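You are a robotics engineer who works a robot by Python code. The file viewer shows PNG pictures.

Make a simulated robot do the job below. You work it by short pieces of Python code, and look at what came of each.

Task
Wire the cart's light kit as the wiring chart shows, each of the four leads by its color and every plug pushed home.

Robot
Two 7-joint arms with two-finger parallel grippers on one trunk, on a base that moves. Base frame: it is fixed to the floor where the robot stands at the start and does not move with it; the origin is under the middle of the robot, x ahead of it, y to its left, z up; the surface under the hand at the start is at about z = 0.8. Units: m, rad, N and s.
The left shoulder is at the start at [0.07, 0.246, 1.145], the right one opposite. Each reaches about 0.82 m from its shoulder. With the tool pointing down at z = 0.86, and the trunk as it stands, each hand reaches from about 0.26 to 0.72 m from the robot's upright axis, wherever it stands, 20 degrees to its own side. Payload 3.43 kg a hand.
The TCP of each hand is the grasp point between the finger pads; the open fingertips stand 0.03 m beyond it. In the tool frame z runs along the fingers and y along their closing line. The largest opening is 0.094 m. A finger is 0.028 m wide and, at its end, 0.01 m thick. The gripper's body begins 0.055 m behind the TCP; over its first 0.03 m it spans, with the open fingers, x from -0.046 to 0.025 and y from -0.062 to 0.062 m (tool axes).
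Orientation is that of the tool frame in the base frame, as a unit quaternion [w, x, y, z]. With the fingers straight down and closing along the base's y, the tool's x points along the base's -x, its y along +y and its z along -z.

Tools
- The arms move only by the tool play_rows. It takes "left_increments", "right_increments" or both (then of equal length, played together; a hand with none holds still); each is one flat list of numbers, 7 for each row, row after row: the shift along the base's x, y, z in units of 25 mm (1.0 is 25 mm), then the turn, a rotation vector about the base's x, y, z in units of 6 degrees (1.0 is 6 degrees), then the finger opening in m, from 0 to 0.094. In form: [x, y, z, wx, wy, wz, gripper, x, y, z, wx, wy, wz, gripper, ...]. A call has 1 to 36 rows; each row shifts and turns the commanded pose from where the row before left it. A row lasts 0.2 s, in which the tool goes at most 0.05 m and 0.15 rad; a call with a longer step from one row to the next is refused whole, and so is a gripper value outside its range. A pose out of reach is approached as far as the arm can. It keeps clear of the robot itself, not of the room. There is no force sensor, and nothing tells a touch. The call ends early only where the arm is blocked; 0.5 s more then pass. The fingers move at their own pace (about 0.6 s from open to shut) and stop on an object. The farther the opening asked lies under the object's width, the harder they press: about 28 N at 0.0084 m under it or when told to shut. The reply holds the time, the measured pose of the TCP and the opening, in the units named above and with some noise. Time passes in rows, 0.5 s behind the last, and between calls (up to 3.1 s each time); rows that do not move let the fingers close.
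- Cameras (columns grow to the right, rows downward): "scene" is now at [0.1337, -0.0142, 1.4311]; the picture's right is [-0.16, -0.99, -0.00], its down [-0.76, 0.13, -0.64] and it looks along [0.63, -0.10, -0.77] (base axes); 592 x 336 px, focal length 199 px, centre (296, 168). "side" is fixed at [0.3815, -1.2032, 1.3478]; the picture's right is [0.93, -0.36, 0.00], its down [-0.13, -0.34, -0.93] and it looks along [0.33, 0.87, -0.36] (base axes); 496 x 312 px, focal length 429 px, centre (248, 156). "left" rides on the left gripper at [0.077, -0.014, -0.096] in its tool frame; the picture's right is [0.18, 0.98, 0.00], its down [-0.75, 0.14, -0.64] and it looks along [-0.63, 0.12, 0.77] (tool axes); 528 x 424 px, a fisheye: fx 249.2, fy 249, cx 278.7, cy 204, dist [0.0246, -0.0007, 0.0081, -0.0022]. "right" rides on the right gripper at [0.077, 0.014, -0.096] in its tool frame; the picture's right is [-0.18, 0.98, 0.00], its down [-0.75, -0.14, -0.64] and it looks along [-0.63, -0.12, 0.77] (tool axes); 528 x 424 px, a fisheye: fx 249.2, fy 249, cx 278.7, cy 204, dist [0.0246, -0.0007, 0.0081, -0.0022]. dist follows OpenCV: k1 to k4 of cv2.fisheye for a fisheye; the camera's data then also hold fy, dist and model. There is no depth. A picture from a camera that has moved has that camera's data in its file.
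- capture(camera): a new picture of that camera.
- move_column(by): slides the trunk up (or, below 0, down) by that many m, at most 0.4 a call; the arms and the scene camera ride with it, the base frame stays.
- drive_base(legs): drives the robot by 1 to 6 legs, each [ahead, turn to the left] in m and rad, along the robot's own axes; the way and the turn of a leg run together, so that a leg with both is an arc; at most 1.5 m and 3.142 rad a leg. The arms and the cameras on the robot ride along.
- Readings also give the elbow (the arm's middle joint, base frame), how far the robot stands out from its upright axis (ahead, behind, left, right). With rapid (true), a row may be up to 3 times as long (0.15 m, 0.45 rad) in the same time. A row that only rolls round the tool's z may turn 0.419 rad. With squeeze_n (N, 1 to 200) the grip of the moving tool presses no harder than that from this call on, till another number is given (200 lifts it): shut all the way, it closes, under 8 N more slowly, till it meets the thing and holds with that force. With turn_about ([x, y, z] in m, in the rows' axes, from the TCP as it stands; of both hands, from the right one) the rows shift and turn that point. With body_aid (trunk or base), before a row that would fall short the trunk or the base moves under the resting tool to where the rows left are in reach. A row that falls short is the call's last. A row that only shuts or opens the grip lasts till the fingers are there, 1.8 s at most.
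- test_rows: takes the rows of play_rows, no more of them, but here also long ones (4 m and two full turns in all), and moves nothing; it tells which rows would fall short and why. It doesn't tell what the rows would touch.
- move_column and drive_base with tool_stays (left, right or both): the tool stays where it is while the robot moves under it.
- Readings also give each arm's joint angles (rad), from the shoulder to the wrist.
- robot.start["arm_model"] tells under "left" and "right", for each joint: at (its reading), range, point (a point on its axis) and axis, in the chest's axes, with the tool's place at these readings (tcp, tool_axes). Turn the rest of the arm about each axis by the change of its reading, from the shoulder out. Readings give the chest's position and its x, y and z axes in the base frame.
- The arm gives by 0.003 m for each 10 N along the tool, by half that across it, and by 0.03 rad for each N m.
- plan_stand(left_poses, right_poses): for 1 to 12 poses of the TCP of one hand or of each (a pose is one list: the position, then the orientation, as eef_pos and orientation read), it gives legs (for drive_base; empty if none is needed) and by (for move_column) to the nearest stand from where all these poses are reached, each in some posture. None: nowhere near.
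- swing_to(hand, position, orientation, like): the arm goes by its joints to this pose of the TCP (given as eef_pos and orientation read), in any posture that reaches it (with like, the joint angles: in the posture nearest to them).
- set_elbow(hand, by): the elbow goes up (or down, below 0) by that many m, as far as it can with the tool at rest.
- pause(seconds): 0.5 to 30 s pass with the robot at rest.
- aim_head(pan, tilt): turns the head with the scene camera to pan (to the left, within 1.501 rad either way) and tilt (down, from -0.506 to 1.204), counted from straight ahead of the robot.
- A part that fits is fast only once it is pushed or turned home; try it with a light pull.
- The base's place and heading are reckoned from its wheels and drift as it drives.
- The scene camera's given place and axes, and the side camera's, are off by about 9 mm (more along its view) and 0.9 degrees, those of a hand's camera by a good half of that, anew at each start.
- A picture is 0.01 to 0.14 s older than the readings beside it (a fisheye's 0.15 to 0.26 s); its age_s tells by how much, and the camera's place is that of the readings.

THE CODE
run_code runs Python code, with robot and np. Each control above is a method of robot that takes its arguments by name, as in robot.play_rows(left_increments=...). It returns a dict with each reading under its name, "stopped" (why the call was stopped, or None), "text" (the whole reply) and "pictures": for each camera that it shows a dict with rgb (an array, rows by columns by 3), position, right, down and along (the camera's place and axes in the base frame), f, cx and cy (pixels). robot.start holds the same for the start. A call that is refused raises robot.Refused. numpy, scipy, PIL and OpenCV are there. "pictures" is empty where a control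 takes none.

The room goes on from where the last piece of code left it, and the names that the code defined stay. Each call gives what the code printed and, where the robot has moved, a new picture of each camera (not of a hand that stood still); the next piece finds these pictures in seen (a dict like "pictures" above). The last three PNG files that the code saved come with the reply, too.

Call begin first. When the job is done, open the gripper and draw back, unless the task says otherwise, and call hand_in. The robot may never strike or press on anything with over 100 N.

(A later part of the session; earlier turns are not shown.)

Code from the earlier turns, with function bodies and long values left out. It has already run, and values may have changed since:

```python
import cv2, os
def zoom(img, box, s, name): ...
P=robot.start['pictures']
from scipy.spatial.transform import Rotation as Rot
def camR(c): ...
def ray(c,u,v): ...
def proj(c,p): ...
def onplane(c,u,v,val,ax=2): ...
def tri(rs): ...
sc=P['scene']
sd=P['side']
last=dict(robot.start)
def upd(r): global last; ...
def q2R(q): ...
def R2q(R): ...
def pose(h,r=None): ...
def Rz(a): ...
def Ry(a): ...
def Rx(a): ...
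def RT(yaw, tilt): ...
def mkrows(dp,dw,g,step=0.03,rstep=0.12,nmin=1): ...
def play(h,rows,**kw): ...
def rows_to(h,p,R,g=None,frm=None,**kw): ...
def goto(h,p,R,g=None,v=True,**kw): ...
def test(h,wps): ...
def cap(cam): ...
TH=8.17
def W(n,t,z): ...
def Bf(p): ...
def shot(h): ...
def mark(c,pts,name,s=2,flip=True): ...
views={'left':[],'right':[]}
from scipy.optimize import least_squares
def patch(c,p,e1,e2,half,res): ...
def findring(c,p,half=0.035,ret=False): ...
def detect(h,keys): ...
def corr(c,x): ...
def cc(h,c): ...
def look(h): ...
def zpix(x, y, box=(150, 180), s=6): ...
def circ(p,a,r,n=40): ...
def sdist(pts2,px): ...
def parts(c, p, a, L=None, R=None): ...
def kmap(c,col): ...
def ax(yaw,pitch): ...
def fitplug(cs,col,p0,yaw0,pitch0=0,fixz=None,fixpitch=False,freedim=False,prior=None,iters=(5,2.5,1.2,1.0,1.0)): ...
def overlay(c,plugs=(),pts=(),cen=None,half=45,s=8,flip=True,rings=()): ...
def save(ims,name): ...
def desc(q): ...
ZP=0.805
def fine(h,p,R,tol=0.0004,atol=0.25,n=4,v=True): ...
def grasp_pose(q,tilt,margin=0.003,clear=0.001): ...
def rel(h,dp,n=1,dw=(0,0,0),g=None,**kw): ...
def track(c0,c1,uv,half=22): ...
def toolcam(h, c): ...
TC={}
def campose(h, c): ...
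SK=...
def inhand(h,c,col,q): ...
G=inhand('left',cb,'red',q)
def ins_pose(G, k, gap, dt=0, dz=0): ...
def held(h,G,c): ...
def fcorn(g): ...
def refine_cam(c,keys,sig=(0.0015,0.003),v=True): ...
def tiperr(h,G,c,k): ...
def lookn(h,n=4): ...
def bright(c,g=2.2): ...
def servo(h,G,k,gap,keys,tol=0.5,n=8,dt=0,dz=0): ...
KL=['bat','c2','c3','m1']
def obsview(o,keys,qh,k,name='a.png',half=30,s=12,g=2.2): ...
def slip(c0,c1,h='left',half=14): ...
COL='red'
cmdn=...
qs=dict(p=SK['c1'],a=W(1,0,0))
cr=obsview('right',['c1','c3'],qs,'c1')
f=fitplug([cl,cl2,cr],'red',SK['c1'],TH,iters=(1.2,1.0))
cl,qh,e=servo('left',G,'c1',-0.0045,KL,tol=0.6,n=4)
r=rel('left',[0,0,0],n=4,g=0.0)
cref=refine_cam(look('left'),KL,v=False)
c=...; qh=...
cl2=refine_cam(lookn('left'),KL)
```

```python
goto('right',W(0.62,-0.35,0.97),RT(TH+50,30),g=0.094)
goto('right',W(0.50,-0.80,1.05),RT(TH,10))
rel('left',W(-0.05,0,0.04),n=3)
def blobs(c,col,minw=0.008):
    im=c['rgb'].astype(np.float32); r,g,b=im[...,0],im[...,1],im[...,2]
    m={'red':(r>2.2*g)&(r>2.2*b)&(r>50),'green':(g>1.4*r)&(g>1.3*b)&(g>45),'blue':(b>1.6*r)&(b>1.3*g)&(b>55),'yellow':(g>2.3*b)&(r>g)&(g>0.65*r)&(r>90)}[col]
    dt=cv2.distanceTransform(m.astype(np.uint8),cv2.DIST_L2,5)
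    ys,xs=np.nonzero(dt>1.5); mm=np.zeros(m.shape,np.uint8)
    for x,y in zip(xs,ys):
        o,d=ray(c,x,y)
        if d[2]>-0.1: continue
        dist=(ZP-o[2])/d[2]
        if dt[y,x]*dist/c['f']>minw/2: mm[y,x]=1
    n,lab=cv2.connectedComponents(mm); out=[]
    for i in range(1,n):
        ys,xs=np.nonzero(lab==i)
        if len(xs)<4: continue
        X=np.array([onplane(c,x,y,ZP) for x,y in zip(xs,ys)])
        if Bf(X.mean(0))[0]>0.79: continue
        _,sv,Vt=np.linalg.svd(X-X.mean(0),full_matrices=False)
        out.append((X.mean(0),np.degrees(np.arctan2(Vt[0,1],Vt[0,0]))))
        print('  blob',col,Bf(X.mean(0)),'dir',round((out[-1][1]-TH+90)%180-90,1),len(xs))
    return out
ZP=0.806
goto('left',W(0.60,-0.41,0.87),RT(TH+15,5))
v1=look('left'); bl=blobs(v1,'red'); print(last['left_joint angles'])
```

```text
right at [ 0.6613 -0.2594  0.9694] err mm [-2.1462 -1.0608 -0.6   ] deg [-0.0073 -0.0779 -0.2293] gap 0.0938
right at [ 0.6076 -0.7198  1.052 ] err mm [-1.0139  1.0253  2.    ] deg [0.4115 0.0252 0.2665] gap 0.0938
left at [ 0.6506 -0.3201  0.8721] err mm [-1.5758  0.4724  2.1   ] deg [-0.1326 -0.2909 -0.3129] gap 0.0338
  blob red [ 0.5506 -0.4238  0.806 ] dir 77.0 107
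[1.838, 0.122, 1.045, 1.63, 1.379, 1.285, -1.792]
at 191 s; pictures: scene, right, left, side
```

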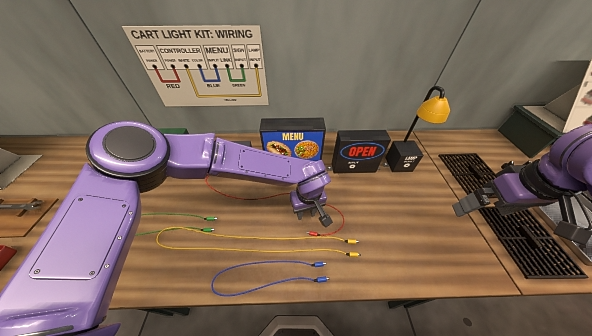

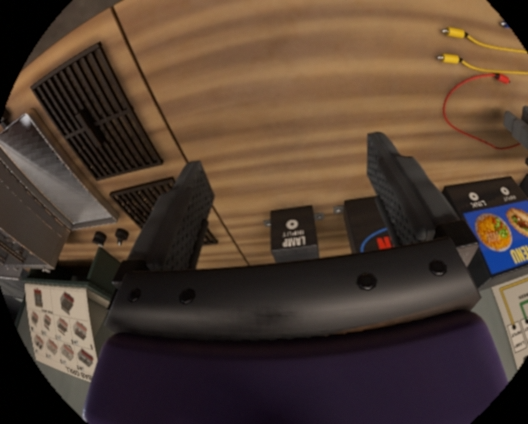

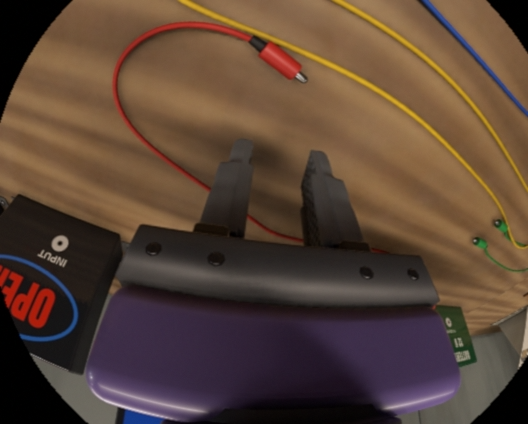

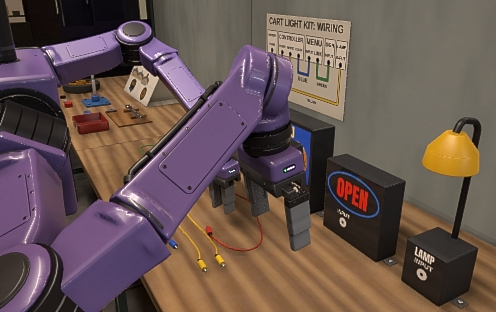

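```python
def topview(c,n,t,half=0.06,res=0.00015,z=0.803,plugs=(),polys=()):
    im,_,_=patch(c,W(n,t,z),W(0,-1,0),W(-1,0,0),half,res); im=im.copy()
    T=lambda p:(int(round((t-Bf(p)[1]+half)/res)),int(round((n-Bf(p)[0]+half)/res)))
    st=0.02 if half<0.15 else 0.1
    for a in np.arange(np.ceil((t-half)/st)*st,t+half,st):
        x=T(W(n,a,0))[0]; cv2.line(im,(x,0),(x,12),(255,255,255),1); cv2.putText(im,'%.2f'%a,(x-20,26),0,0.45,(255,255,255),1)
    for a in np.arange(np.ceil((n-half)/st)*st,n+half,st):
        y=T(W(a,t,0))[1]; cv2.line(im,(0,y),(12,y),(255,255,255),1); cv2.putText(im,'%.2f'%a,(14,y+4),0,0.45,(255,255,255),1)
    for P_ in polys: cv2.polylines(im,[np.array([T(p) for p in P_],np.int32)],True,(0,255,255),1)
    return im
def foot(p,R,g):
    return [[p+R@np.array([x,s*y,0.03]) for x,y in [(-.014,g/2),(.014,g/2),(.014,g/2+.0115),(-.014,g/2+.0115)]] for s in(-1,1)]
q=fitplug([v1],'red',bl[0][0]+0.013*ax(TH+77,0),TH+77,fixz=ZP,fixpitch=True); print(desc(q))
pg,Rg=grasp_pose(q,20)
save([topview(v1,0.555,-0.42,polys=foot(pg,Rg,0.02)),overlay(v1,[q],half=50)[:,:][np.arange(801).clip(0,799)]],'a.png')
```

```text
p [ 0.5523 -0.4164  0.806 ] yaw 76.1 pitch 0.0 L 26.00 R 6.10 rms 1.10
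at 191 s; pictures: a.png
```

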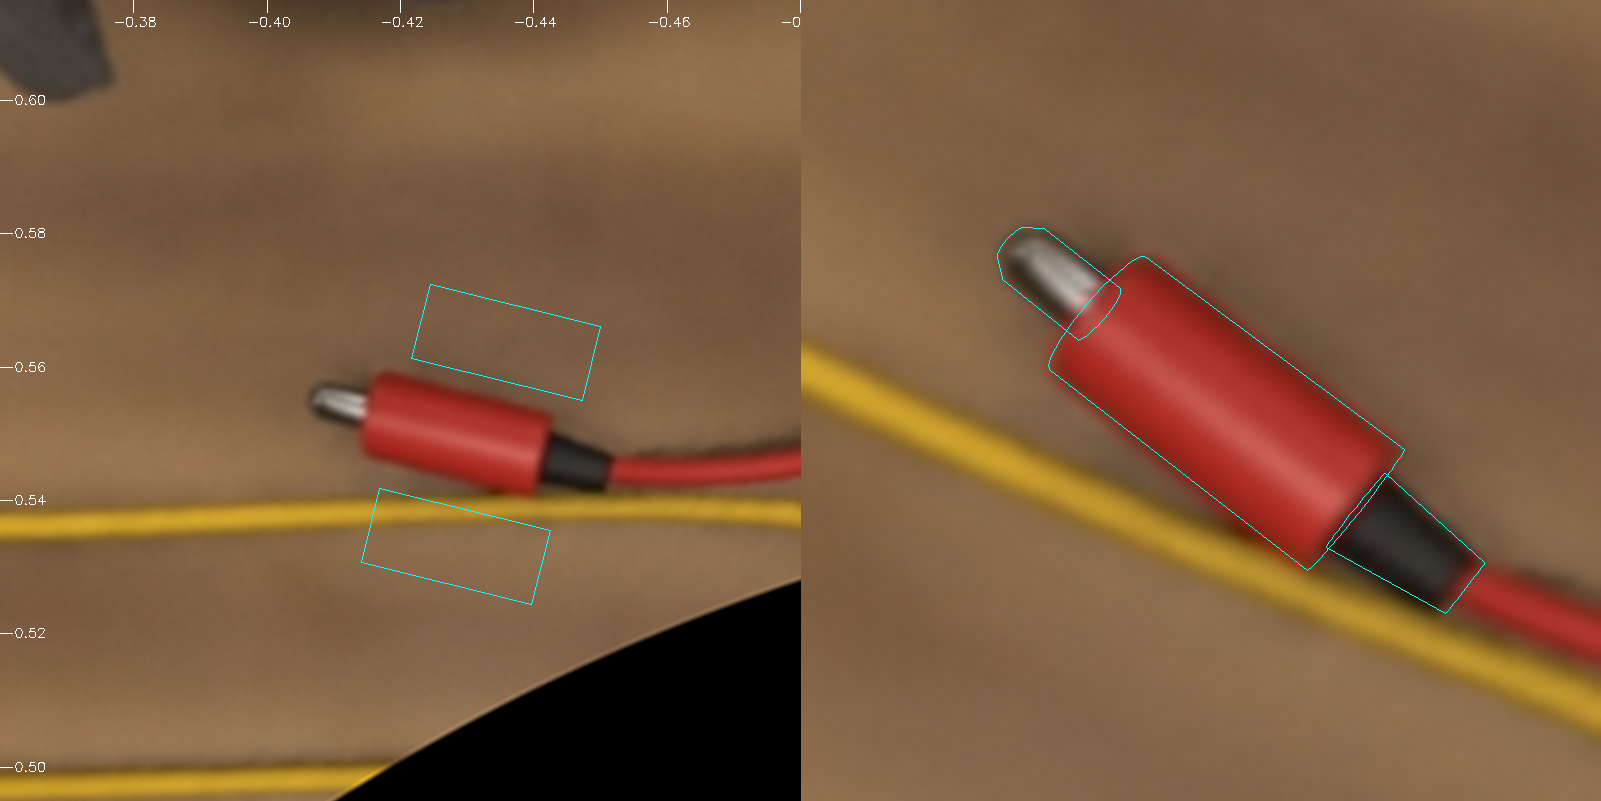

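```python
Rg=RT(q['yaw'],0); pg=q['p']-q['a']*0.011-Rg@np.array([0,0.0023,0]); pg[2]=0.8342
goto('left',pg+[0,0,0.025],Rg,g=0.024); fine('left',pg+[0,0,0.025],Rg,tol=0.001,n=2)
goto('left',pg,Rg,step=0.006); fine('left',pg,Rg,tol=0.0008,n=2)
cb=look('left')
rel('left',[0,0,0],n=1,g=0.017); r=rel('left',[0,0,0],n=4,g=0.0); print(r['left_finger_gap'])
ca=look('left')
rel('left',W(0.012,0.003,0.003),n=3); print(last['left_finger_gap'])
cl=look('left')
save([overlay(c,cen=(277,168),half=50,s=5) for c in (cb,ca,cl)],'a.png')
```

```text
left at [ 0.6082 -0.3443  0.8576] err mm [ 1.148  0.55  -1.6  ] deg [-0.0769  0.085   0.0133] gap 0.0237
left fine 1 at [ 0.5515 -0.4271  0.8586] err mm [-0.3835  0.5097 -0.6   ] deg [-0.0769  0.085   0.0133]
left at [ 0.6074 -0.3449  0.8356] err mm [ 0.348 -0.05   1.4  ] deg [-0.0769  0.085   0.0133] gap 0.0237
left fine 1 at [ 0.5522 -0.4283  0.8335] err mm [ 0.3511 -0.7071 -0.7   ] deg [ 0.3078 -0.3399  0.1752]
0.0118
0.0118
at 201 s; pictures: scene, left, side, a.png
```

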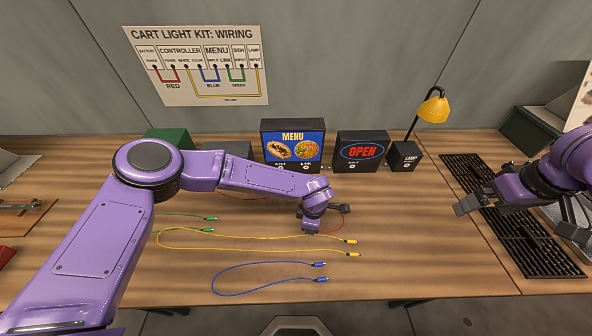

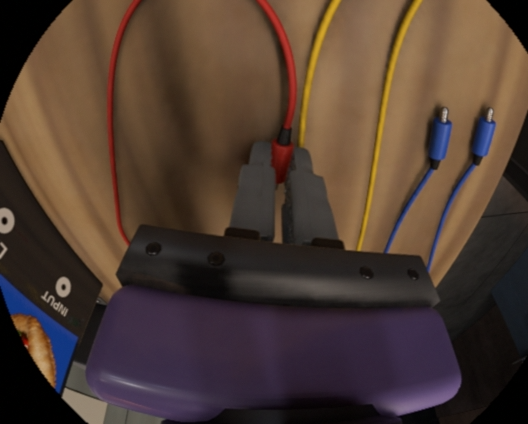

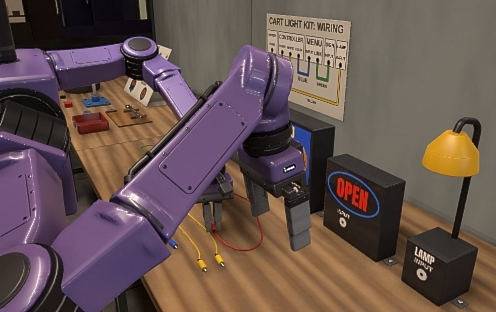

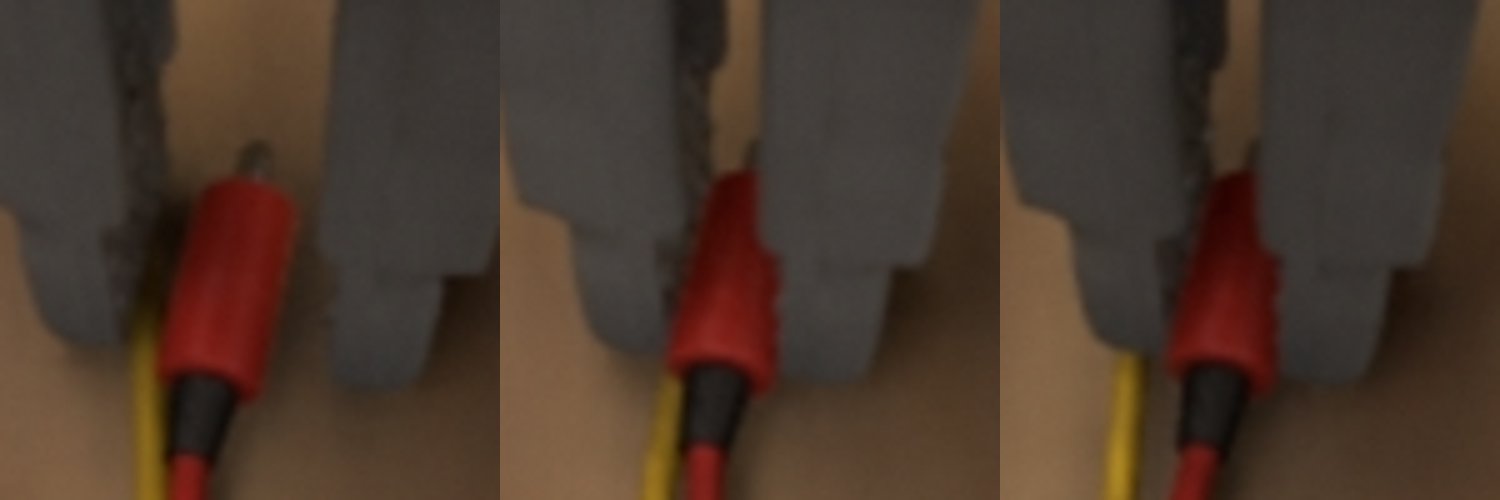

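```python
rel('left',[0,0,0.012],n=2)
Rn=RT(TH+72,0)
goto('left',W(0.612,-0.33,0.848),Rn,step=0.015)
goto('left',W(0.612,-0.33,0.8335),Rn,step=0.005)
rel('left',[0,0,0],n=3,g=0.034)
rel('left',[0,0,0.035],n=3)
v1=look('left'); bl=blobs(v1,'red')
```

```text
left at [ 0.6525 -0.2393  0.8497] err mm [-0.1852  0.379   1.7   ] deg [ 0.3089 -0.1892  0.4238] gap 0.0118
left at [ 0.652  -0.2401  0.8327] err mm [-0.6852 -0.421  -0.8   ] deg [-0.1614  0.0139 -0.1481] gap 0.0118
  blob red [ 0.6012 -0.3305  0.806 ] dir 70.4 150
at 208 s; pictures: scene, left, side
```

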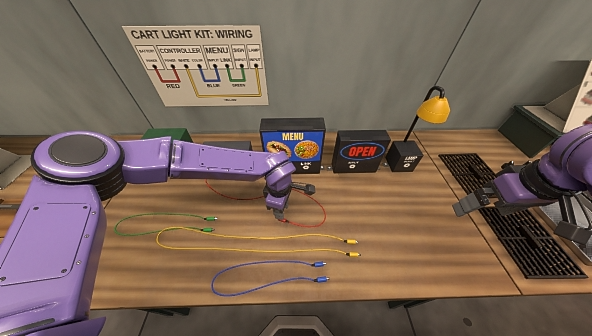

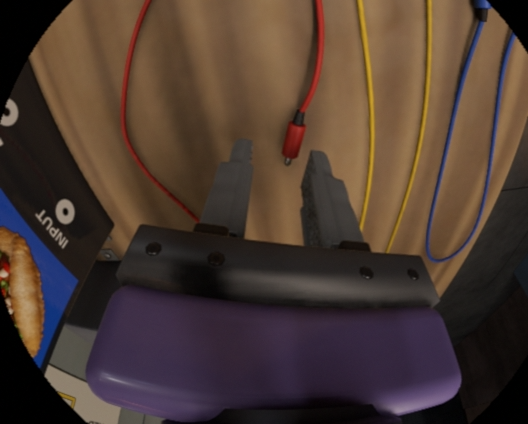

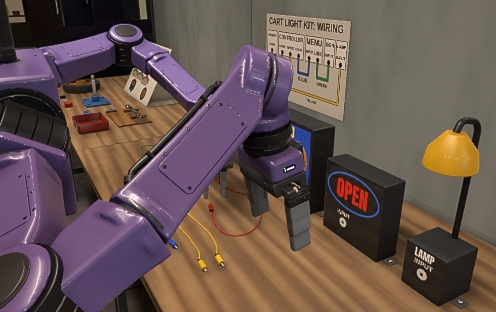

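```python
def onface(c,u,v,n=0.805):
    o,d=ray(c,u,v); o=Bf(o); d=Bf(d); return o+d*(n-o[0])/d[0]
c=cc('left',views['left'][1])
im,_,_=patch(c,W(0.805,0.12,0.88),W(0,-1,0),np.array([0,0,-1.]),0.1,0.00025)
c=cc('right',views['right'][10])
im2,_,_=patch(c,W(0.805,-0.825,0.88),W(0,-1,0),np.array([0,0,-1.]),0.1,0.00025)
save([im,im2],'a.png')
sdc=P['side']
for nm,(x,y) in dict(bat_top=(385,88),bat_bot=(388,210),ctl_top=(492,195),ctl_bot=(492,285),menu_top=(664,152),menu_bot=(660,400),sign_top=(886,335),sign_bot=(862,543),lamp_top=(1060,548),lamp_bot=(1052,677)).items():
    print(nm,onface(sdc,90+x/3,80+y/3,0.797))
for nm,(a,b) in dict(shade_c=((1100,235),(1082,245)),).items():
    print(nm,Bf(tri([ray(sc,150+a[0]/4,a[1]/4),ray(sd if isinstance(sd,dict) else sdc,90+b[0]/3,80+b[1]/3)])[0]))
print(85/3/428.6*np.linalg.norm(W(0.82,-0.825,1.04)-sdc['position']))
```

```text
bat_top [0.797  0.0185 0.977 ]
bat_bot [0.797  0.0189 0.8321]
ctl_top [ 0.797  -0.2212  0.9254]
ctl_bot [ 0.797  -0.2222  0.83  ]
menu_top [ 0.797  -0.4873  1.0438]
menu_bot [ 0.797  -0.5004  0.8331]
sign_top [ 0.797  -0.7258  0.9881]
sign_bot [ 0.797  -0.728   0.8321]
lamp_top [ 0.797  -0.8693  0.9149]
lamp_bot [ 0.797  -0.8797  0.8318]
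shade_c [ 0.822  -0.8304  1.0773]
0.05319523232709055
at 208 s; pictures: a.png
```

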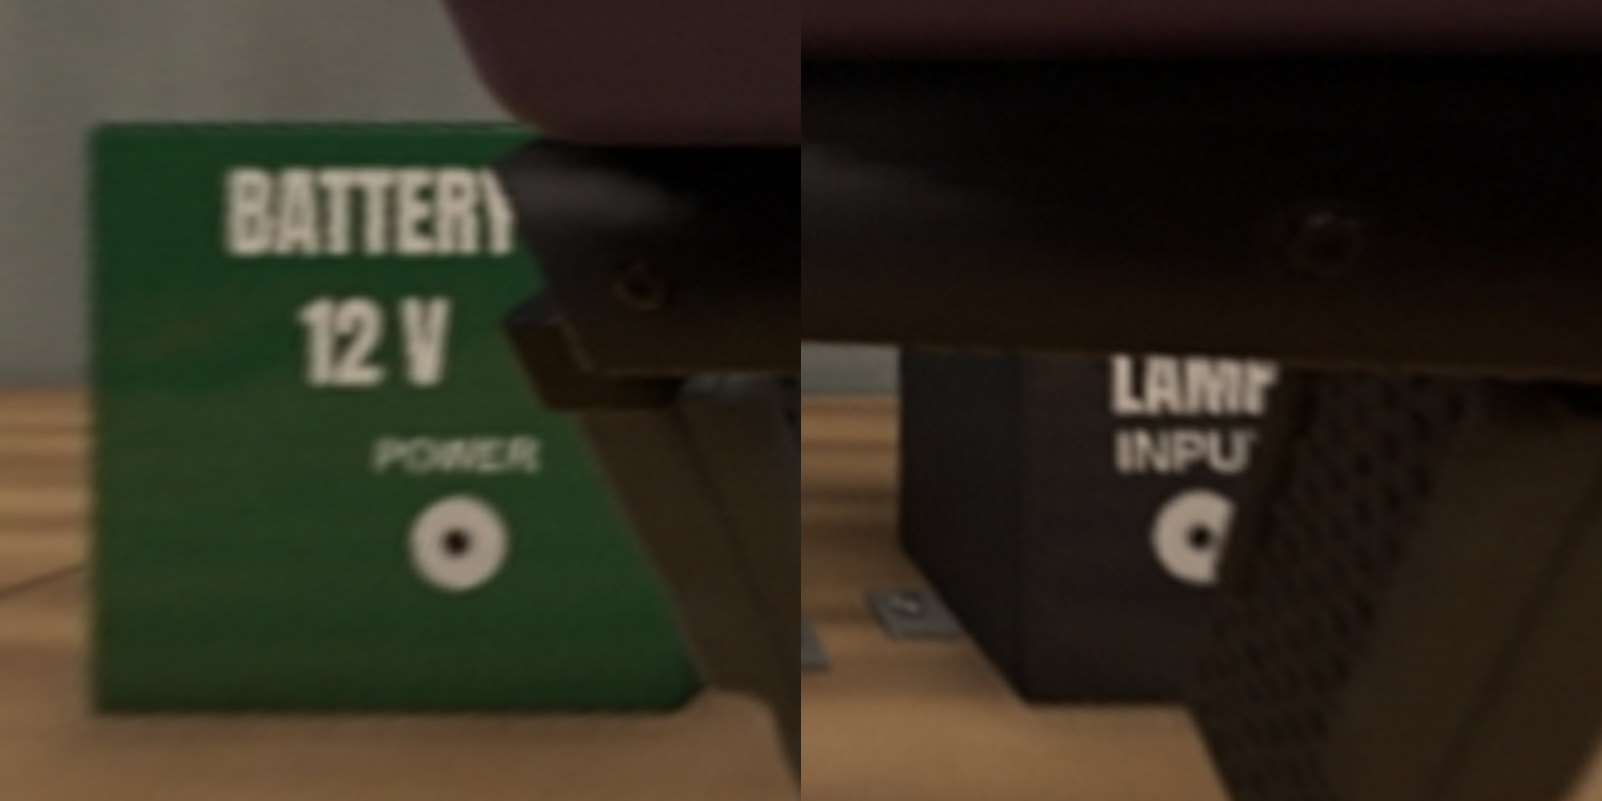

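```python
YOFF={'left':0.0026,'right':0.0}
ZP=0.8065; ZT=0.7998
def grasp_pose(q,tilt,h='left',margin=0.0035,clear=0.0):
    al=np.radians(tilt); a=ax(q['yaw'],0); R=RT(q['yaw'],tilt)
    s=0.03*np.sin(al)+0.014*np.cos(al)+margin
    p=q['p']-a*s-R@np.array([0,YOFF[h],0]); p[2]=ZT+clear+0.03*np.cos(al)+0.014*np.sin(al)
    return p,R
def refit(c,col,q,iters=(2.5,1.0,1.0)):
    return fitplug([c],col,q['p'],q['yaw'],fixz=ZP,fixpitch=True,iters=iters)
def pre(h,col,q,tilt,g=0.028,margin=0.0035):
    pg,Rg=grasp_pose(q,tilt,h,margin)
    goto(h,pg+[0,0,0.018],Rg,g=g,step=0.02,v=False); fine(h,pg+[0,0,0.018],Rg,tol=0.001,atol=0.5,n=2)
    c=look(h); q=refit(c,col,q); print(desc(q))
    pg,Rg=grasp_pose(q,tilt,h,margin)
    save([topview(c,*Bf(q['p']-q['a']*.015)[:2],polys=foot(pg+Rg@np.array([0,YOFF[h],0]),Rg,g))[:800,:800],overlay(c,[q],half=50)],'a.png')
    return q,c
def down(h,col,q,c,tilt,margin=0.0035):
    pg,Rg=grasp_pose(q,tilt,h,margin)
    pc,Rc=campose(h,c)
    rel(h,np.r_[(pg-pc)[:2],0],dw=Rot.from_matrix(Rg@Rc.T).as_rotvec(),n=1)
    rel(h,[0,0,(pg-pc)[2]+0.001],n=4)
    for i in range(4):
        c=look(h); q=refit(c,col,q,iters=(1.5,1.0)); pg,Rg=grasp_pose(q,tilt,h,margin); pc,Rc=campose(h,c)
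        d=pg-pc; dt=Rz(-q['yaw'])@d*1000; print('  grasp err (along,side,z)',dt,desc(q))
        if abs(dt[0])<0.9 and abs(dt[1])<1.5 and abs(dt[2])<0.8: break
        if i<3: rel(h,d*0.8,n=1)
    return q,c
def close(h,col,q,cb):
    global COL,G
    COL=col
    rel(h,[0,0,0],n=1,g=0.018); r=rel(h,[0,0,0],n=4,g=0.0); print('gap',r[h+'_finger_gap'])
    p,R=campose(h,cb); pt=R.T@(q['p']-p); at=R.T@q['a']; print('in tool',pt*1000,at)
    G0=dict(p=pt.copy(),a=at.copy())
    pt[1]=YOFF[h]; at[1]=0; at/=np.linalg.norm(at); G=dict(p=pt,a=at)
    r=rel(h,[0,0,0.035],n=6); print('gap',r[h+'_finger_gap'])
    cl=lookn(h,3); cen=proj(TC[h],G['p']-G['a']*0.015)
    save([overlay(bright(toolcam(h,cb),1.5),[G0],cen=cen,half=32,s=12),overlay(bright(toolcam(h,cl),1.5),[G],cen=cen,half=32,s=12)],'b.png')
    return cl
q=fitplug([v1],'red',bl[0][0]+0.013*ax(TH+70,0),TH+70,fixz=ZP,fixpitch=True); print(desc(q))
q,c=pre('left','red',q,20)
q,cb=down('left','red',q,c,20)
cl=close('left','red',q,cb)
```

```text
p [ 0.6054 -0.3189  0.8065] yaw 69.5 pitch 0.0 L 25.99 R 6.08 rms 0.92
left fine 0 at [ 0.5988 -0.3456  0.8512] err mm [ 0.3031 -0.5601  0.4209] deg [ 0.1396 -0.1679  0.061 ]
p [ 0.6037 -0.3176  0.8065] yaw 71.3 pitch -0.0 L 26.00 R 6.09 rms 1.05
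  grasp err (along,side,z) [-0.8023 -0.5288  0.2889] p [ 0.6042 -0.3188  0.8065] yaw 71.5 pitch -0.0 L 25.99 R 6.09 rms 1.04
gap 0.0115
in tool [-15.6242   2.3031  33.353 ] [-0.9395  0.0076  0.3424]
gap 0.0115
at 216 s; pictures: scene, left, side, a.png, b.png
```

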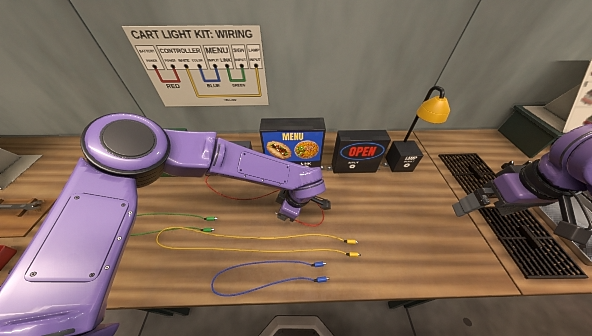

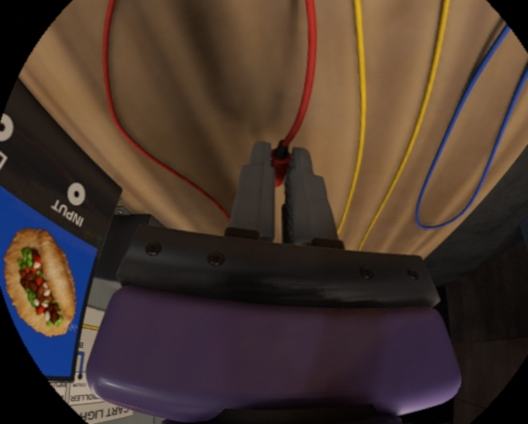

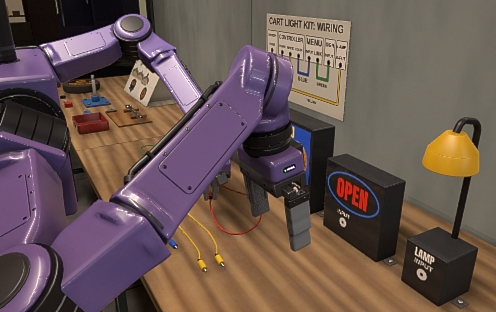

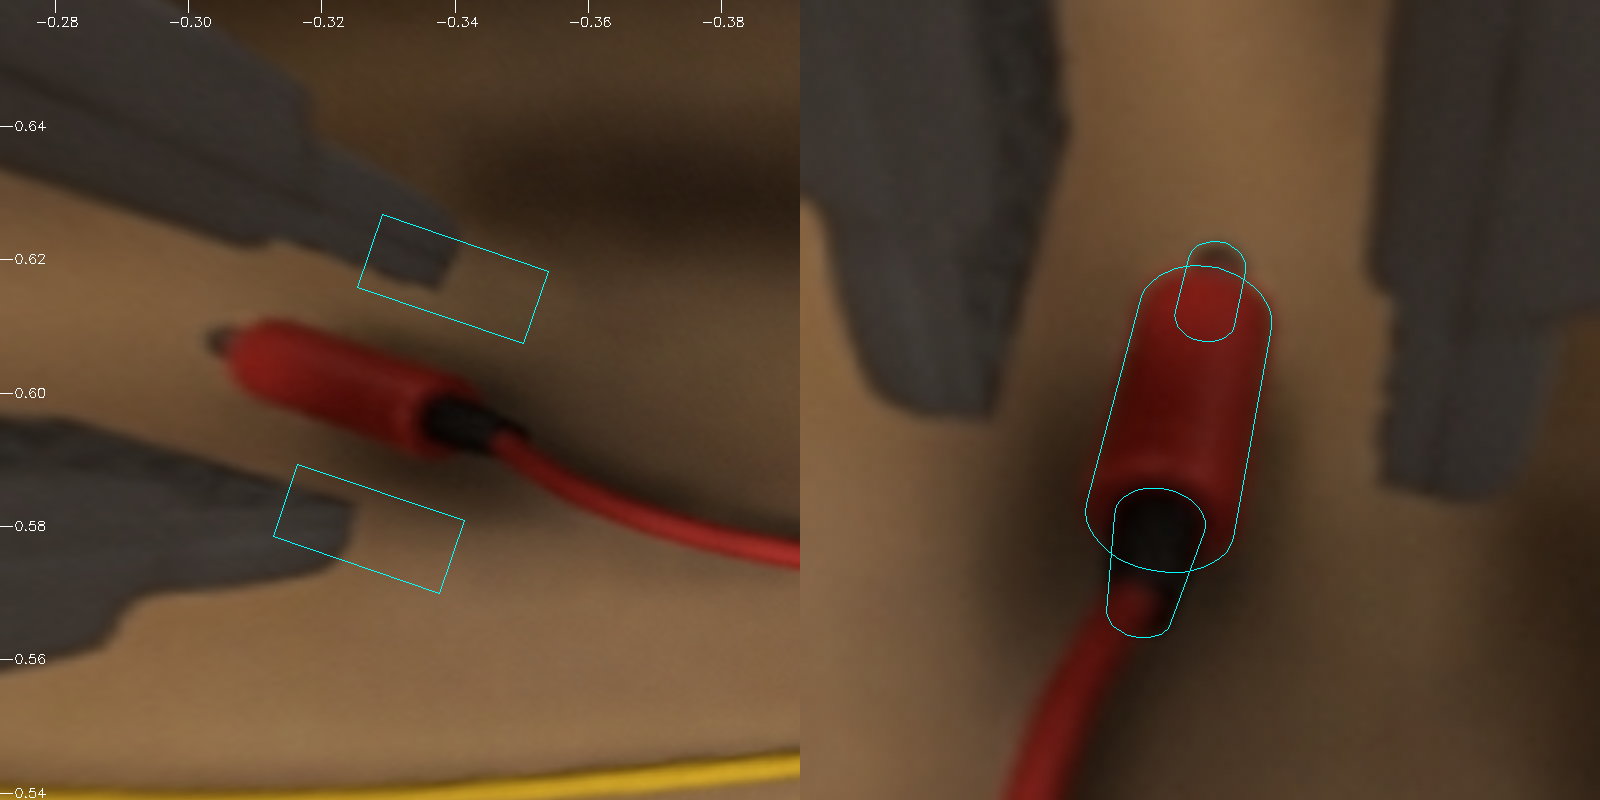

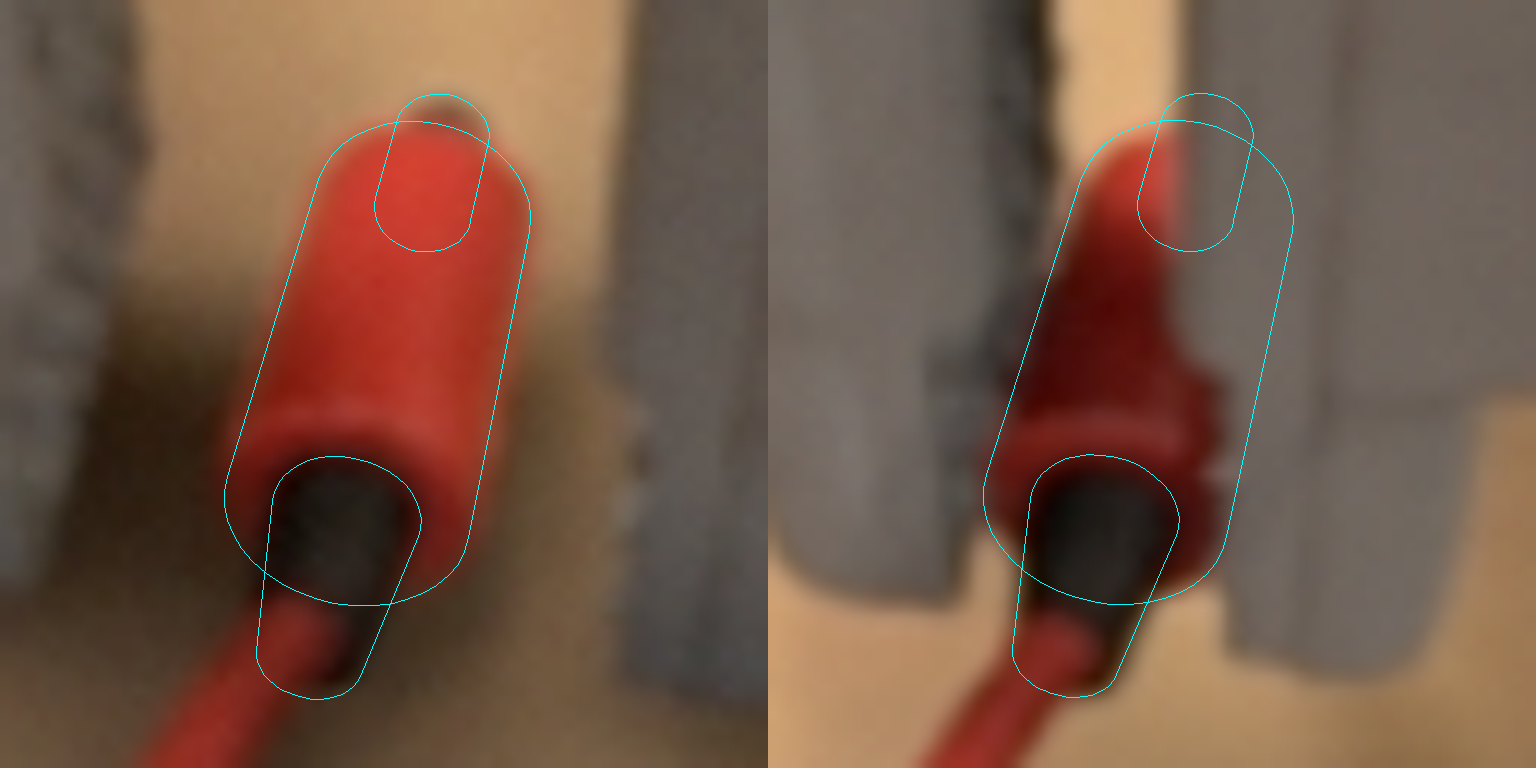

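```python
pi,Ri=ins_pose(G,'bat',0.03); print(Bf(pi),last['left_joint angles'])
wps=[(W(0.65,-0.25,0.90),RT(TH+65,20)),(W(0.68,0.02,0.90),RT(TH+35,20)),(pi,Ri)]
print(test('left',wps))
```

```text
[0.7394 0.1024 0.8707] [1.904, 0.093, 0.942, 1.67, 1.281, 1.534, -0.878]
left hand would fall short: row 3 (row 3: joint 7 at its end (1 is at the shoulder); short by 0.014 m and 0.07 rad; another posture of the arm reaches the last pose; with body_aid the robot looks for a place from which the rows are in reach)
at 216 s; pictures: scene, side
```

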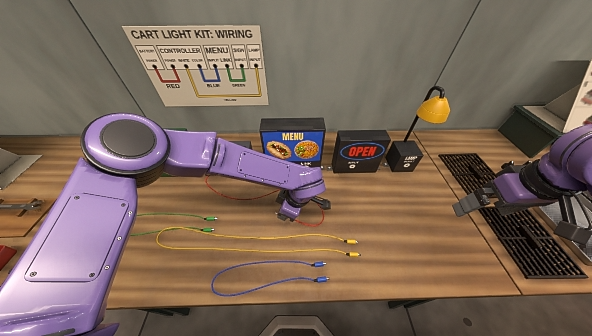

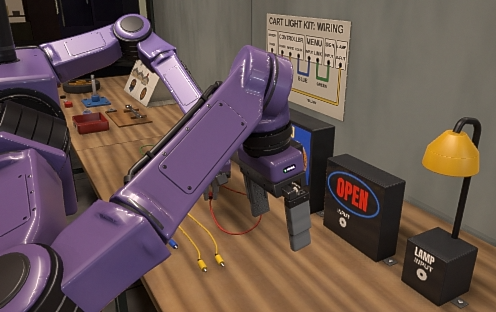

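```python
AM=robot.start['arm_model']
def fk(h,qj,full=False):
    m=AM[h]; R=np.eye(3); t=np.zeros(3); pts=[]
    for i in range(7):
        a=np.array(m['axis'][i]); a=a/np.linalg.norm(a); p=np.array(m['point'][i])
        pts.append(R@p+t)
        Ri_=Rot.from_rotvec(a*(qj[i]-m['at'][i])).as_matrix()
        t=t+R@(p-Ri_@p); R=R@Ri_
    C=np.array(last['chest axes']).T; c0=np.array(last['chest position'])
    Rt=Rot.from_matrix(C@R@np.array(m['tool_axes']).T).as_matrix()
    out=(C@(R@np.array(m['tcp'])+t)+c0,Rt)
    return out+([C@p+c0 for p in pts],) if full else out
def ik(h,p,R,q0,ez=None):
    rg=np.array(AM[h]['range'])
    def f(x):
        p1,R1,pts=fk(h,x,True)
        return np.r_[(p1-p)*100,Rot.from_matrix(R1@R.T).as_rotvec()*20,(x-q0)*0.02,[] if ez is None else [(pts[3][2]-ez)*10]]
    s=least_squares(f,np.clip(q0,rg[:,0]+.02,rg[:,1]-.02),bounds=(rg[:,0]+.01,rg[:,1]-.01))
    return s.x,float(np.linalg.norm(s.fun[:6]))
qj=np.array(last['left_joint angles']); print(fk('left',qj)[0],pose('left')[0])
for ez in (1.15,1.2,1.25,1.3,1.35):
    for q0 in (np.array([1.9,.88,.83,1.5,1.43,1.1,-2.8]),np.array([2.29,0.27,0.37,1.37,-0.43,-0.7,1.2])):
        x,e_=ik('left',pi+W(0.04,0,0),Ri,q0,ez); print(ez,np.round(x,2),round(e_,2),Bf(fk('left',x,True)[2][3]))
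```

```text
[ 0.6403 -0.2541  0.8692] [ 0.6388 -0.2542  0.87  ]
1.15 [ 1.95  0.99  0.66  1.31  1.54  0.81 -2.99] 2.35 [0.3981 0.1007 1.1918]
1.15 [ 1.66  1.05  1.13  1.17 -1.14 -1.05  0.41] 0.0 [0.3941 0.1078 1.1501]
1.2 [ 1.98  0.97  0.61  1.31  1.57  0.78 -2.99] 2.35 [0.4001 0.0981 1.1966]
1.2 [ 1.97  0.89  0.54  1.17 -0.79 -0.82  0.25] 0.0 [0.4149 0.0845 1.2   ]
1.25 [ 2.    0.95  0.57  1.31  1.61  0.76 -2.99] 2.35 [0.4021 0.0954 1.2011]
1.25 [ 2.07  0.44 -0.19  1.17  0.38 -0.63 -0.45] 0.0 [ 0.4659 -0.0058  1.2476]
1.3 [ 2.02  0.93  0.53  1.32  1.65  0.74 -2.99] 2.37 [0.404  0.0928 1.2054]
1.3 [ 2.07  0.41 -0.21  1.18  0.44 -0.63 -0.48] 0.07 [ 0.4678 -0.0107  1.2485]
1.35 [ 2.04  0.92  0.49  1.32  1.68  0.72 -2.99] 2.39 [0.4058 0.0901 1.2094]
1.35 [ 2.07  0.41 -0.22  1.18  0.44 -0.63 -0.49] 0.13 [ 0.4676 -0.0109  1.2493]
at 216 s; pictures: none, as the robot has not moved
```

```python
pw,Rw=W(0.64,-0.10,0.92),RT(TH+10,40)
qa,ea=ik('left',pw,Rw,np.array([1.9,.7,.83,1.5,1.43,1.1,-2.5])); qb,eb=ik('left',pw,Rw,np.r_[qa[:4],-0.8,-0.8,0.5])
print(np.round(qa,2),ea,np.round(qb,2),eb)
for s_ in np.linspace(0,1,9):
    p_,R_=fk('left',qa+(qb-qa)*s_); print(Bf(p_),Bf(R_[:,2]),Bf(R_[:,0]),Bf(p_+R_@[0.09,0,-0.09]))
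print(test('left',[(W(0.64,-0.25,0.91),RT(TH+60,20)),(pw,Rw)]))
```

```text
[ 2.05  1.23  0.78  2.3   0.35  1.28 -1.95] 6.530399326607053e-05 [ 1.98  1.25  0.86  2.3  -2.07 -1.31  1.89] 9.121733050858574e-05
[ 0.64 -0.1   0.92] [ 0.633   0.1116 -0.766 ] [-0.7544 -0.133  -0.6428] [ 0.5151 -0.122   0.9311]
[ 0.6811 -0.1482  0.969 ] [ 0.8496 -0.1418 -0.508 ] [-0.5268 -0.2754 -0.8041] [ 0.5572 -0.1603  0.9424]
[ 0.6805 -0.2053  1.0091] [ 0.8464 -0.4418 -0.2973] [-0.4738 -0.3698 -0.7992] [ 0.5617 -0.1988  0.9639]
[ 0.6485 -0.2539  1.0216] [ 0.6785 -0.6972 -0.2312] [-0.5862 -0.3243 -0.7424] [ 0.5347 -0.2203  0.9756]
[ 0.6063 -0.278   1.0017] [ 0.456  -0.8241 -0.336 ] [-0.7386 -0.1398 -0.6595] [ 0.4987 -0.2164  0.9726]
[ 0.5761 -0.2687  0.9597] [ 0.2973 -0.7754 -0.5571] [-0.8444  0.0588 -0.5325] [ 0.4734 -0.1936  0.9619]
[ 0.5731 -0.2274  0.9172] [ 0.2814 -0.5582 -0.7806] [-0.9014  0.1253 -0.4146] [ 0.4667 -0.1658  0.9501]
[ 0.5986 -0.1653  0.8984] [ 0.4156 -0.2319 -0.8795] [-0.9011  0.0271 -0.4329] [ 0.4801 -0.142   0.9386]
[ 0.64 -0.1   0.92] [ 0.633   0.1116 -0.766 ] [-0.7544 -0.133  -0.6428] [ 0.5151 -0.122   0.9311]
every row is in reach
at 216 s; pictures: scene, side
```

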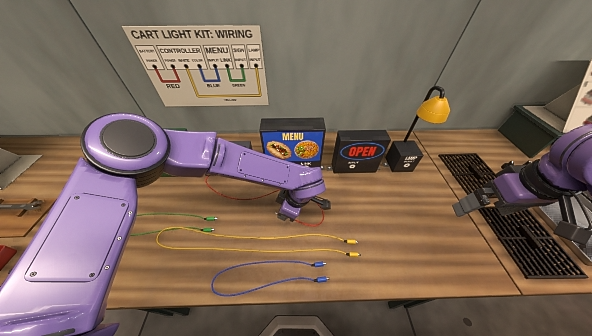

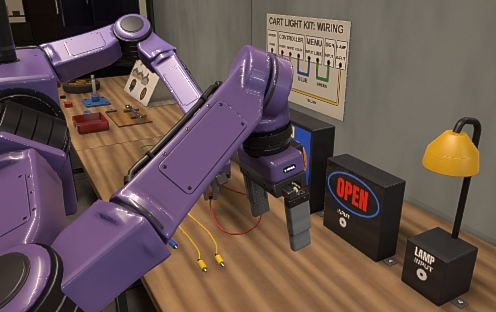

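```python
goto('left',W(0.65,-0.25,0.90),RT(TH+60,20),step=0.02)
pw,Rw=W(0.67,-0.08,0.91),RT(TH+5,35)
goto('left',pw,Rw,step=0.02,rstep=0.08)
qa=np.array(last['left_joint angles']); print(qa)
qb,eb=ik('left',pw,Rw,np.r_[2.2,0.5,0.5,1.8,-0.8,-0.8,0.8]); print(np.round(qb,2),eb)
def swingpath(h,qa,qb):
    for s_ in np.linspace(0,1,9):
        p_,R_=fk(h,qa+(qb-qa)*s_); print(Bf(p_+R_[:,2]*0.04),Bf(R_[:,2]),Bf(p_+R_@[0.09,0,-0.09]))
swingpath('left',qa,qb)
```

```text
left at [ 0.6811 -0.154   0.9003] err mm [2.1693 1.0908 0.3   ] deg [0.0368 0.2814 0.0329] gap 0.0115
left at [0.674  0.0131 0.9085] err mm [-0.5689 -2.9261 -1.5   ] deg [ 0.0989 -0.2539 -0.0261] gap 0.0115
[ 2.428  0.923  0.316  2.15   0.717  0.824 -1.801]
[ 2.32  1.08  0.48  2.14 -1.94 -0.96  1.66] 8.702637560692904e-05
[ 0.6913 -0.0806  0.8751] [ 0.5763  0.0498 -0.8157] [ 0.5433 -0.0934  0.9291]
[ 0.727  -0.1304  0.9102] [ 0.7299 -0.1647 -0.6634] [ 0.5706 -0.1221  0.932 ]
[ 0.7283 -0.1842  0.9364] [ 0.7341 -0.3977 -0.5504] [ 0.5741 -0.1497  0.9419]
[ 0.7037 -0.2263  0.9434] [ 0.6258 -0.5805 -0.5211] [ 0.558  -0.1651  0.9498]
[ 0.6689 -0.2442  0.9292] [ 0.4733 -0.6594 -0.5841] [ 0.5349 -0.1636  0.9521]
[ 0.6416 -0.2325  0.9008] [ 0.3529 -0.6104 -0.7091] [ 0.5168 -0.1487  0.9499]
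[ 0.635  -0.1937  0.8722] [ 0.3228 -0.4445 -0.8356] [ 0.5108 -0.1283  0.945 ]
[ 0.6539 -0.1375  0.8599] [ 0.4036 -0.2039 -0.8919] [ 0.5197 -0.1083  0.9382]
[ 0.6929 -0.078   0.8772] [ 0.5714  0.05   -0.8192] [ 0.5451 -0.0909  0.9321]
at 221 s; pictures: scene, left, side
```

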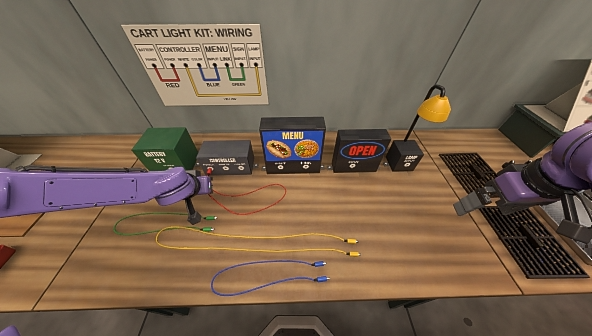

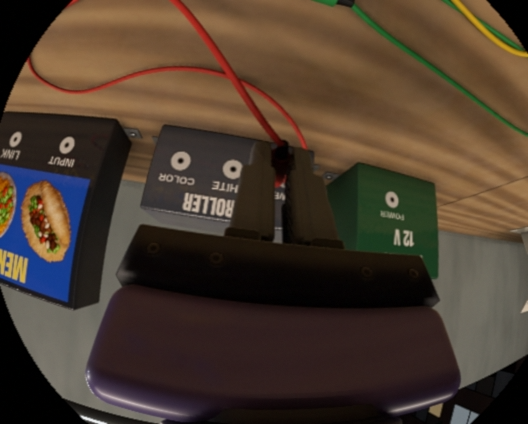

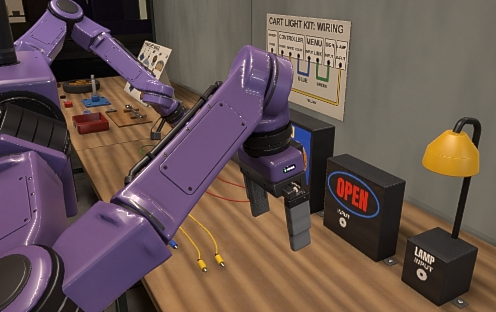

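```python
r=upd(robot.swing_to(hand='left',position=[float(x) for x in pw+[0,0,0.015]],orientation=R2q(Rw),like=[float(x) for x in qb])); print(r['stopped'],r['left_joint angles'],r['left_finger_gap'])
print(test('left',[(W(0.69,0.07,0.90),RT(TH+5,22)),(pi,Ri),(pi+W(0.05,0,0),Ri)]))
goto('left',W(0.69,0.07,0.90),RT(TH+5,22),step=0.02,rstep=0.08)
goto('left',pi,Ri,step=0.015); fine('left',pi,Ri,tol=0.002,atol=0.4,n=2)
print(last['left_joint angles'])
KB=['bat','c2','c3']
cl=refine_cam(lookn('left',3),KB); e,qh=tiperr('left',G,cl,'bat')
save([overlay(bright(cl,1.6),[qh],rings=[SK['bat']],half=40,s=10)],'b.png')
for w in [(W(0.715,-0.10,0.90),RT(TH+75,45)),(W(0.70,-0.06,0.90),RT(TH+65,50)),(W(0.70,-0.03,0.89),RT(TH+65,55))]:
    print(test('right',[(W(0.6,-0.45,0.98),RT(TH+40,25)),w]))
```

```text
Traceback (most recent call last):
  File "code39", line 2, in <module>
    r=upd(robot.swing_to(hand='left',position=[float(x) for x in pw+[0,0,0.015]],orientation=R2q(Rw),like=[float(x) for x in qb])); print(r['stopped'],r['left_joint angles'],r['left_finger_gap'])
          ~~~~~~~~~~~~~~^^^^^^^^^^^^^^^^^^^^^^^^^^^^^^^^^^^^^^^^^^^^^^^^^^^^^^^^^^^^^^^^^^^^^^^^^^^^^^^^^^^^^^^^^^^^^^^^^^^^^^^^^
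Refused: it found no way there; nothing moved
at 221 s; pictures: scene, side
```

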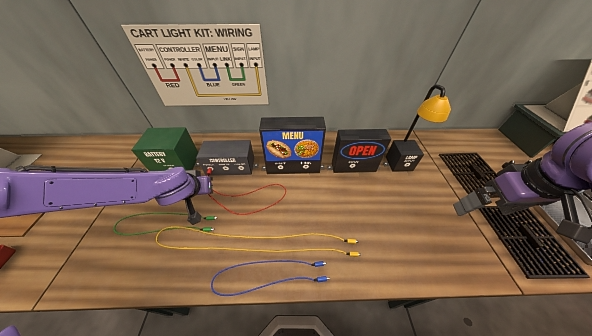

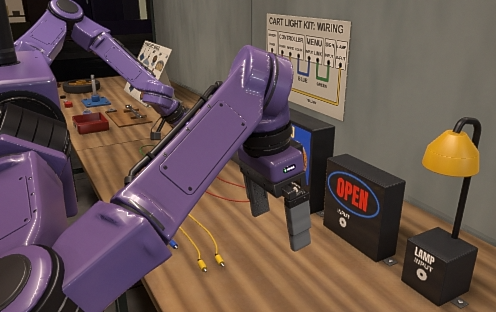

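```python
pc_,Rc_=W(0.68,0.06,0.90),RT(TH+0,28)
for q0 in ([2.3,0.8,0.2,1.7,-0.8,-0.6,0.5],[2.3,0.5,-0.1,1.7,0,-0.6,0]):
    qc,ec=ik('left',pc_,Rc_,np.array(q0)); print(np.round(qc,2),ec)
    swingpath('left',qa,qc)
    wps=[fk('left',qa+(qc-qa)*s_) for s_ in np.linspace(0,1,13)[1:]]
    print(test('left',wps+[(pi,Ri),(pi+W(0.05,0,0),Ri)]))
```

```text
[ 2.6   0.74 -0.18  1.86 -1.05 -0.26  0.46] 4.097261784736581e-05
[ 0.6913 -0.0806  0.8751] [ 0.5763  0.0498 -0.8157] [ 0.5433 -0.0934  0.9291]
[ 0.7248 -0.0765  0.8923] [ 0.6926 -0.0009 -0.7214] [ 0.5702 -0.0858  0.9241]
[ 0.7457 -0.0771  0.9057] [ 0.7572 -0.0763 -0.6487] [ 0.5885 -0.0781  0.9227]
[ 0.7547 -0.078   0.9118] [ 0.7734 -0.1583 -0.6138] [ 0.5973 -0.0685  0.9227]
[ 0.7537 -0.0745  0.9092] [ 0.7489 -0.2251 -0.6233] [ 0.5974 -0.0546  0.9228]
[ 0.7449 -0.0617  0.899 ] [ 0.6944 -0.2554 -0.6728] [ 0.591  -0.0348  0.9231]
[ 0.7311 -0.0359  0.8845] [ 0.6218 -0.2319 -0.748 ] [ 0.5806 -0.0085  0.9248]
[0.7149 0.0049 0.8711] [ 0.5433 -0.1461 -0.8267] [0.569  0.0236 0.9292]
[0.6988 0.06   0.8647] [ 0.4695 -0.     -0.8829] [0.5583 0.06   0.9372]
every row is in reach
[ 2.55  0.57 -0.26  1.86 -0.25 -0.14 -0.27] 2.8606405336822412e-05
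[ 0.6913 -0.0806  0.8751] [ 0.5763  0.0498 -0.8157] [ 0.5433 -0.0934  0.9291]
[ 0.7121 -0.0713  0.8781] [ 0.6405  0.0271 -0.7675] [ 0.5601 -0.0823  0.9203]
[ 0.7269 -0.0629  0.8802] [ 0.681  -0.0066 -0.7322] [ 0.5726 -0.0697  0.9143]
[ 0.7356 -0.0538  0.8803] [ 0.6975 -0.0444 -0.7152] [ 0.5805 -0.0552  0.9109]
[ 0.7384 -0.0425  0.8781] [ 0.6905 -0.078  -0.7192] [ 0.5835 -0.0382  0.9097]
[ 0.7355 -0.0269  0.874 ] [ 0.6615 -0.098  -0.7435] [ 0.5821 -0.0182  0.9112]
[ 0.7276 -0.0053  0.8691] [ 0.613  -0.0959 -0.7842] [0.5769 0.0049 0.9158]
[0.7151 0.0234 0.8652] [ 0.5479 -0.0646 -0.834 ] [0.5686 0.0312 0.9242]
[0.6988 0.06   0.8647] [ 0.4695 -0.     -0.8829] [0.5583 0.06   0.9372]
every row is in reach
at 221 s; pictures: scene, side
```

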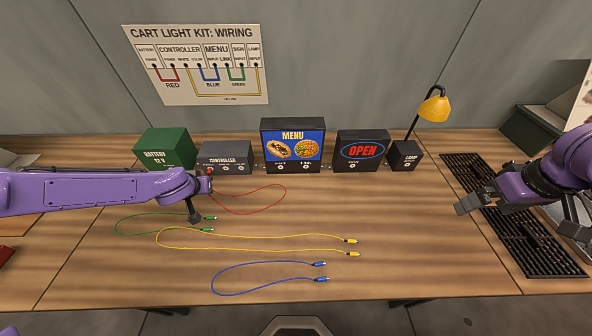

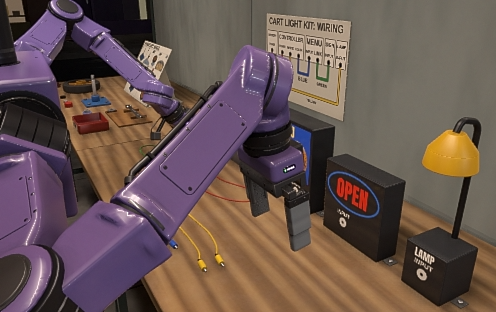

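```python
def path(h,wps,**kw):
    frm=pose(h); rows=[]
    for p,R in wps:
        rows+=rows_to(h,p,R,frm=frm,**kw); frm=(np.array(p),R)
    return play(h,rows)
qc,ec=ik('left',pc_,Rc_,np.array([2.3,0.8,0.2,1.7,-0.8,-0.6,0.5]))
r=path('left',[fk('left',qa+(qc-qa)*s_) for s_ in np.linspace(0,1,13)[1:]],nmin=2); print(r['left_joint angles'],r['left_finger_gap'])
goto('left',pi,Ri,step=0.012,rstep=0.06); fine('left',pi,Ri,tol=0.002,atol=0.4,n=2)
print(last['left_joint angles'])
KB=['bat','c2','c3']
cl=refine_cam(lookn('left',3),KB); e,qh=tiperr('left',G,cl,'bat')
save([overlay(bright(cl,1.6),[qh],rings=[SK['bat']],half=40,s=10)],'b.png')
for w in [(W(0.715,-0.10,0.90),RT(TH+75,45)),(W(0.70,-0.06,0.90),RT(TH+65,50)),(W(0.70,-0.03,0.89),RT(TH+65,55))]:
    print(test('right',[(W(0.6,-0.45,0.98),RT(TH+40,25)),w]))
```

```text
[2.48, 0.358, -0.368, 1.855, 1.094, -0.248, -1.396] 0.0115
left at [0.7182 0.2056 0.8698] err mm [ 0.8552 -0.8375 -0.8883] deg [-0.1511 -0.312   0.0665] gap 0.0115
left fine 0 at [0.7401 0.1014 0.8698] err mm [ 0.7275 -0.9506 -0.8883] deg [-0.1511 -0.312   0.0665]
[2.121, 0.225, -0.471, 1.398, 1.031, -0.639, -0.904]
  cam fix ['c2'] [ 1.0608  1.3121 -0.7415] [-0.0105  0.1176  0.0035] res px [0.03 0.  ]
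  tip - socket (n,t,z) mm [-29.1812  -0.4975  -0.5924] yaw -0.2 pitch -0.1
right hand would fall short: row 2 (row 2: joint 2 at its end (1 is at the shoulder); short by 0.009 m and 0.017 rad; the last pose is in reach with the trunk moved by -0.1 m; with body_aid the robot looks for a place from which the rows are in reach)
right hand would fall short: row 2 (row 2: joint 2 at its end (1 is at the shoulder); short by 0.019 m and 0.035 rad; no clear posture reaches the last pose from here; it does with the base 0.1 m ahead and 0.0 to the left; with body_aid the robot looks for a place from which the rows are in reach)
right hand would fall short: row 2 (row 2: the arm would meet the robot's body; short by 0.042 m and 0.07 rad; no clear posture reaches the last pose from here; it does with the base 0.2 m ahead and 0.0 to the left; with body_aid the robot looks for a place from which the rows are in reach)
at 228 s; pictures: scene, left, side, b.png
```

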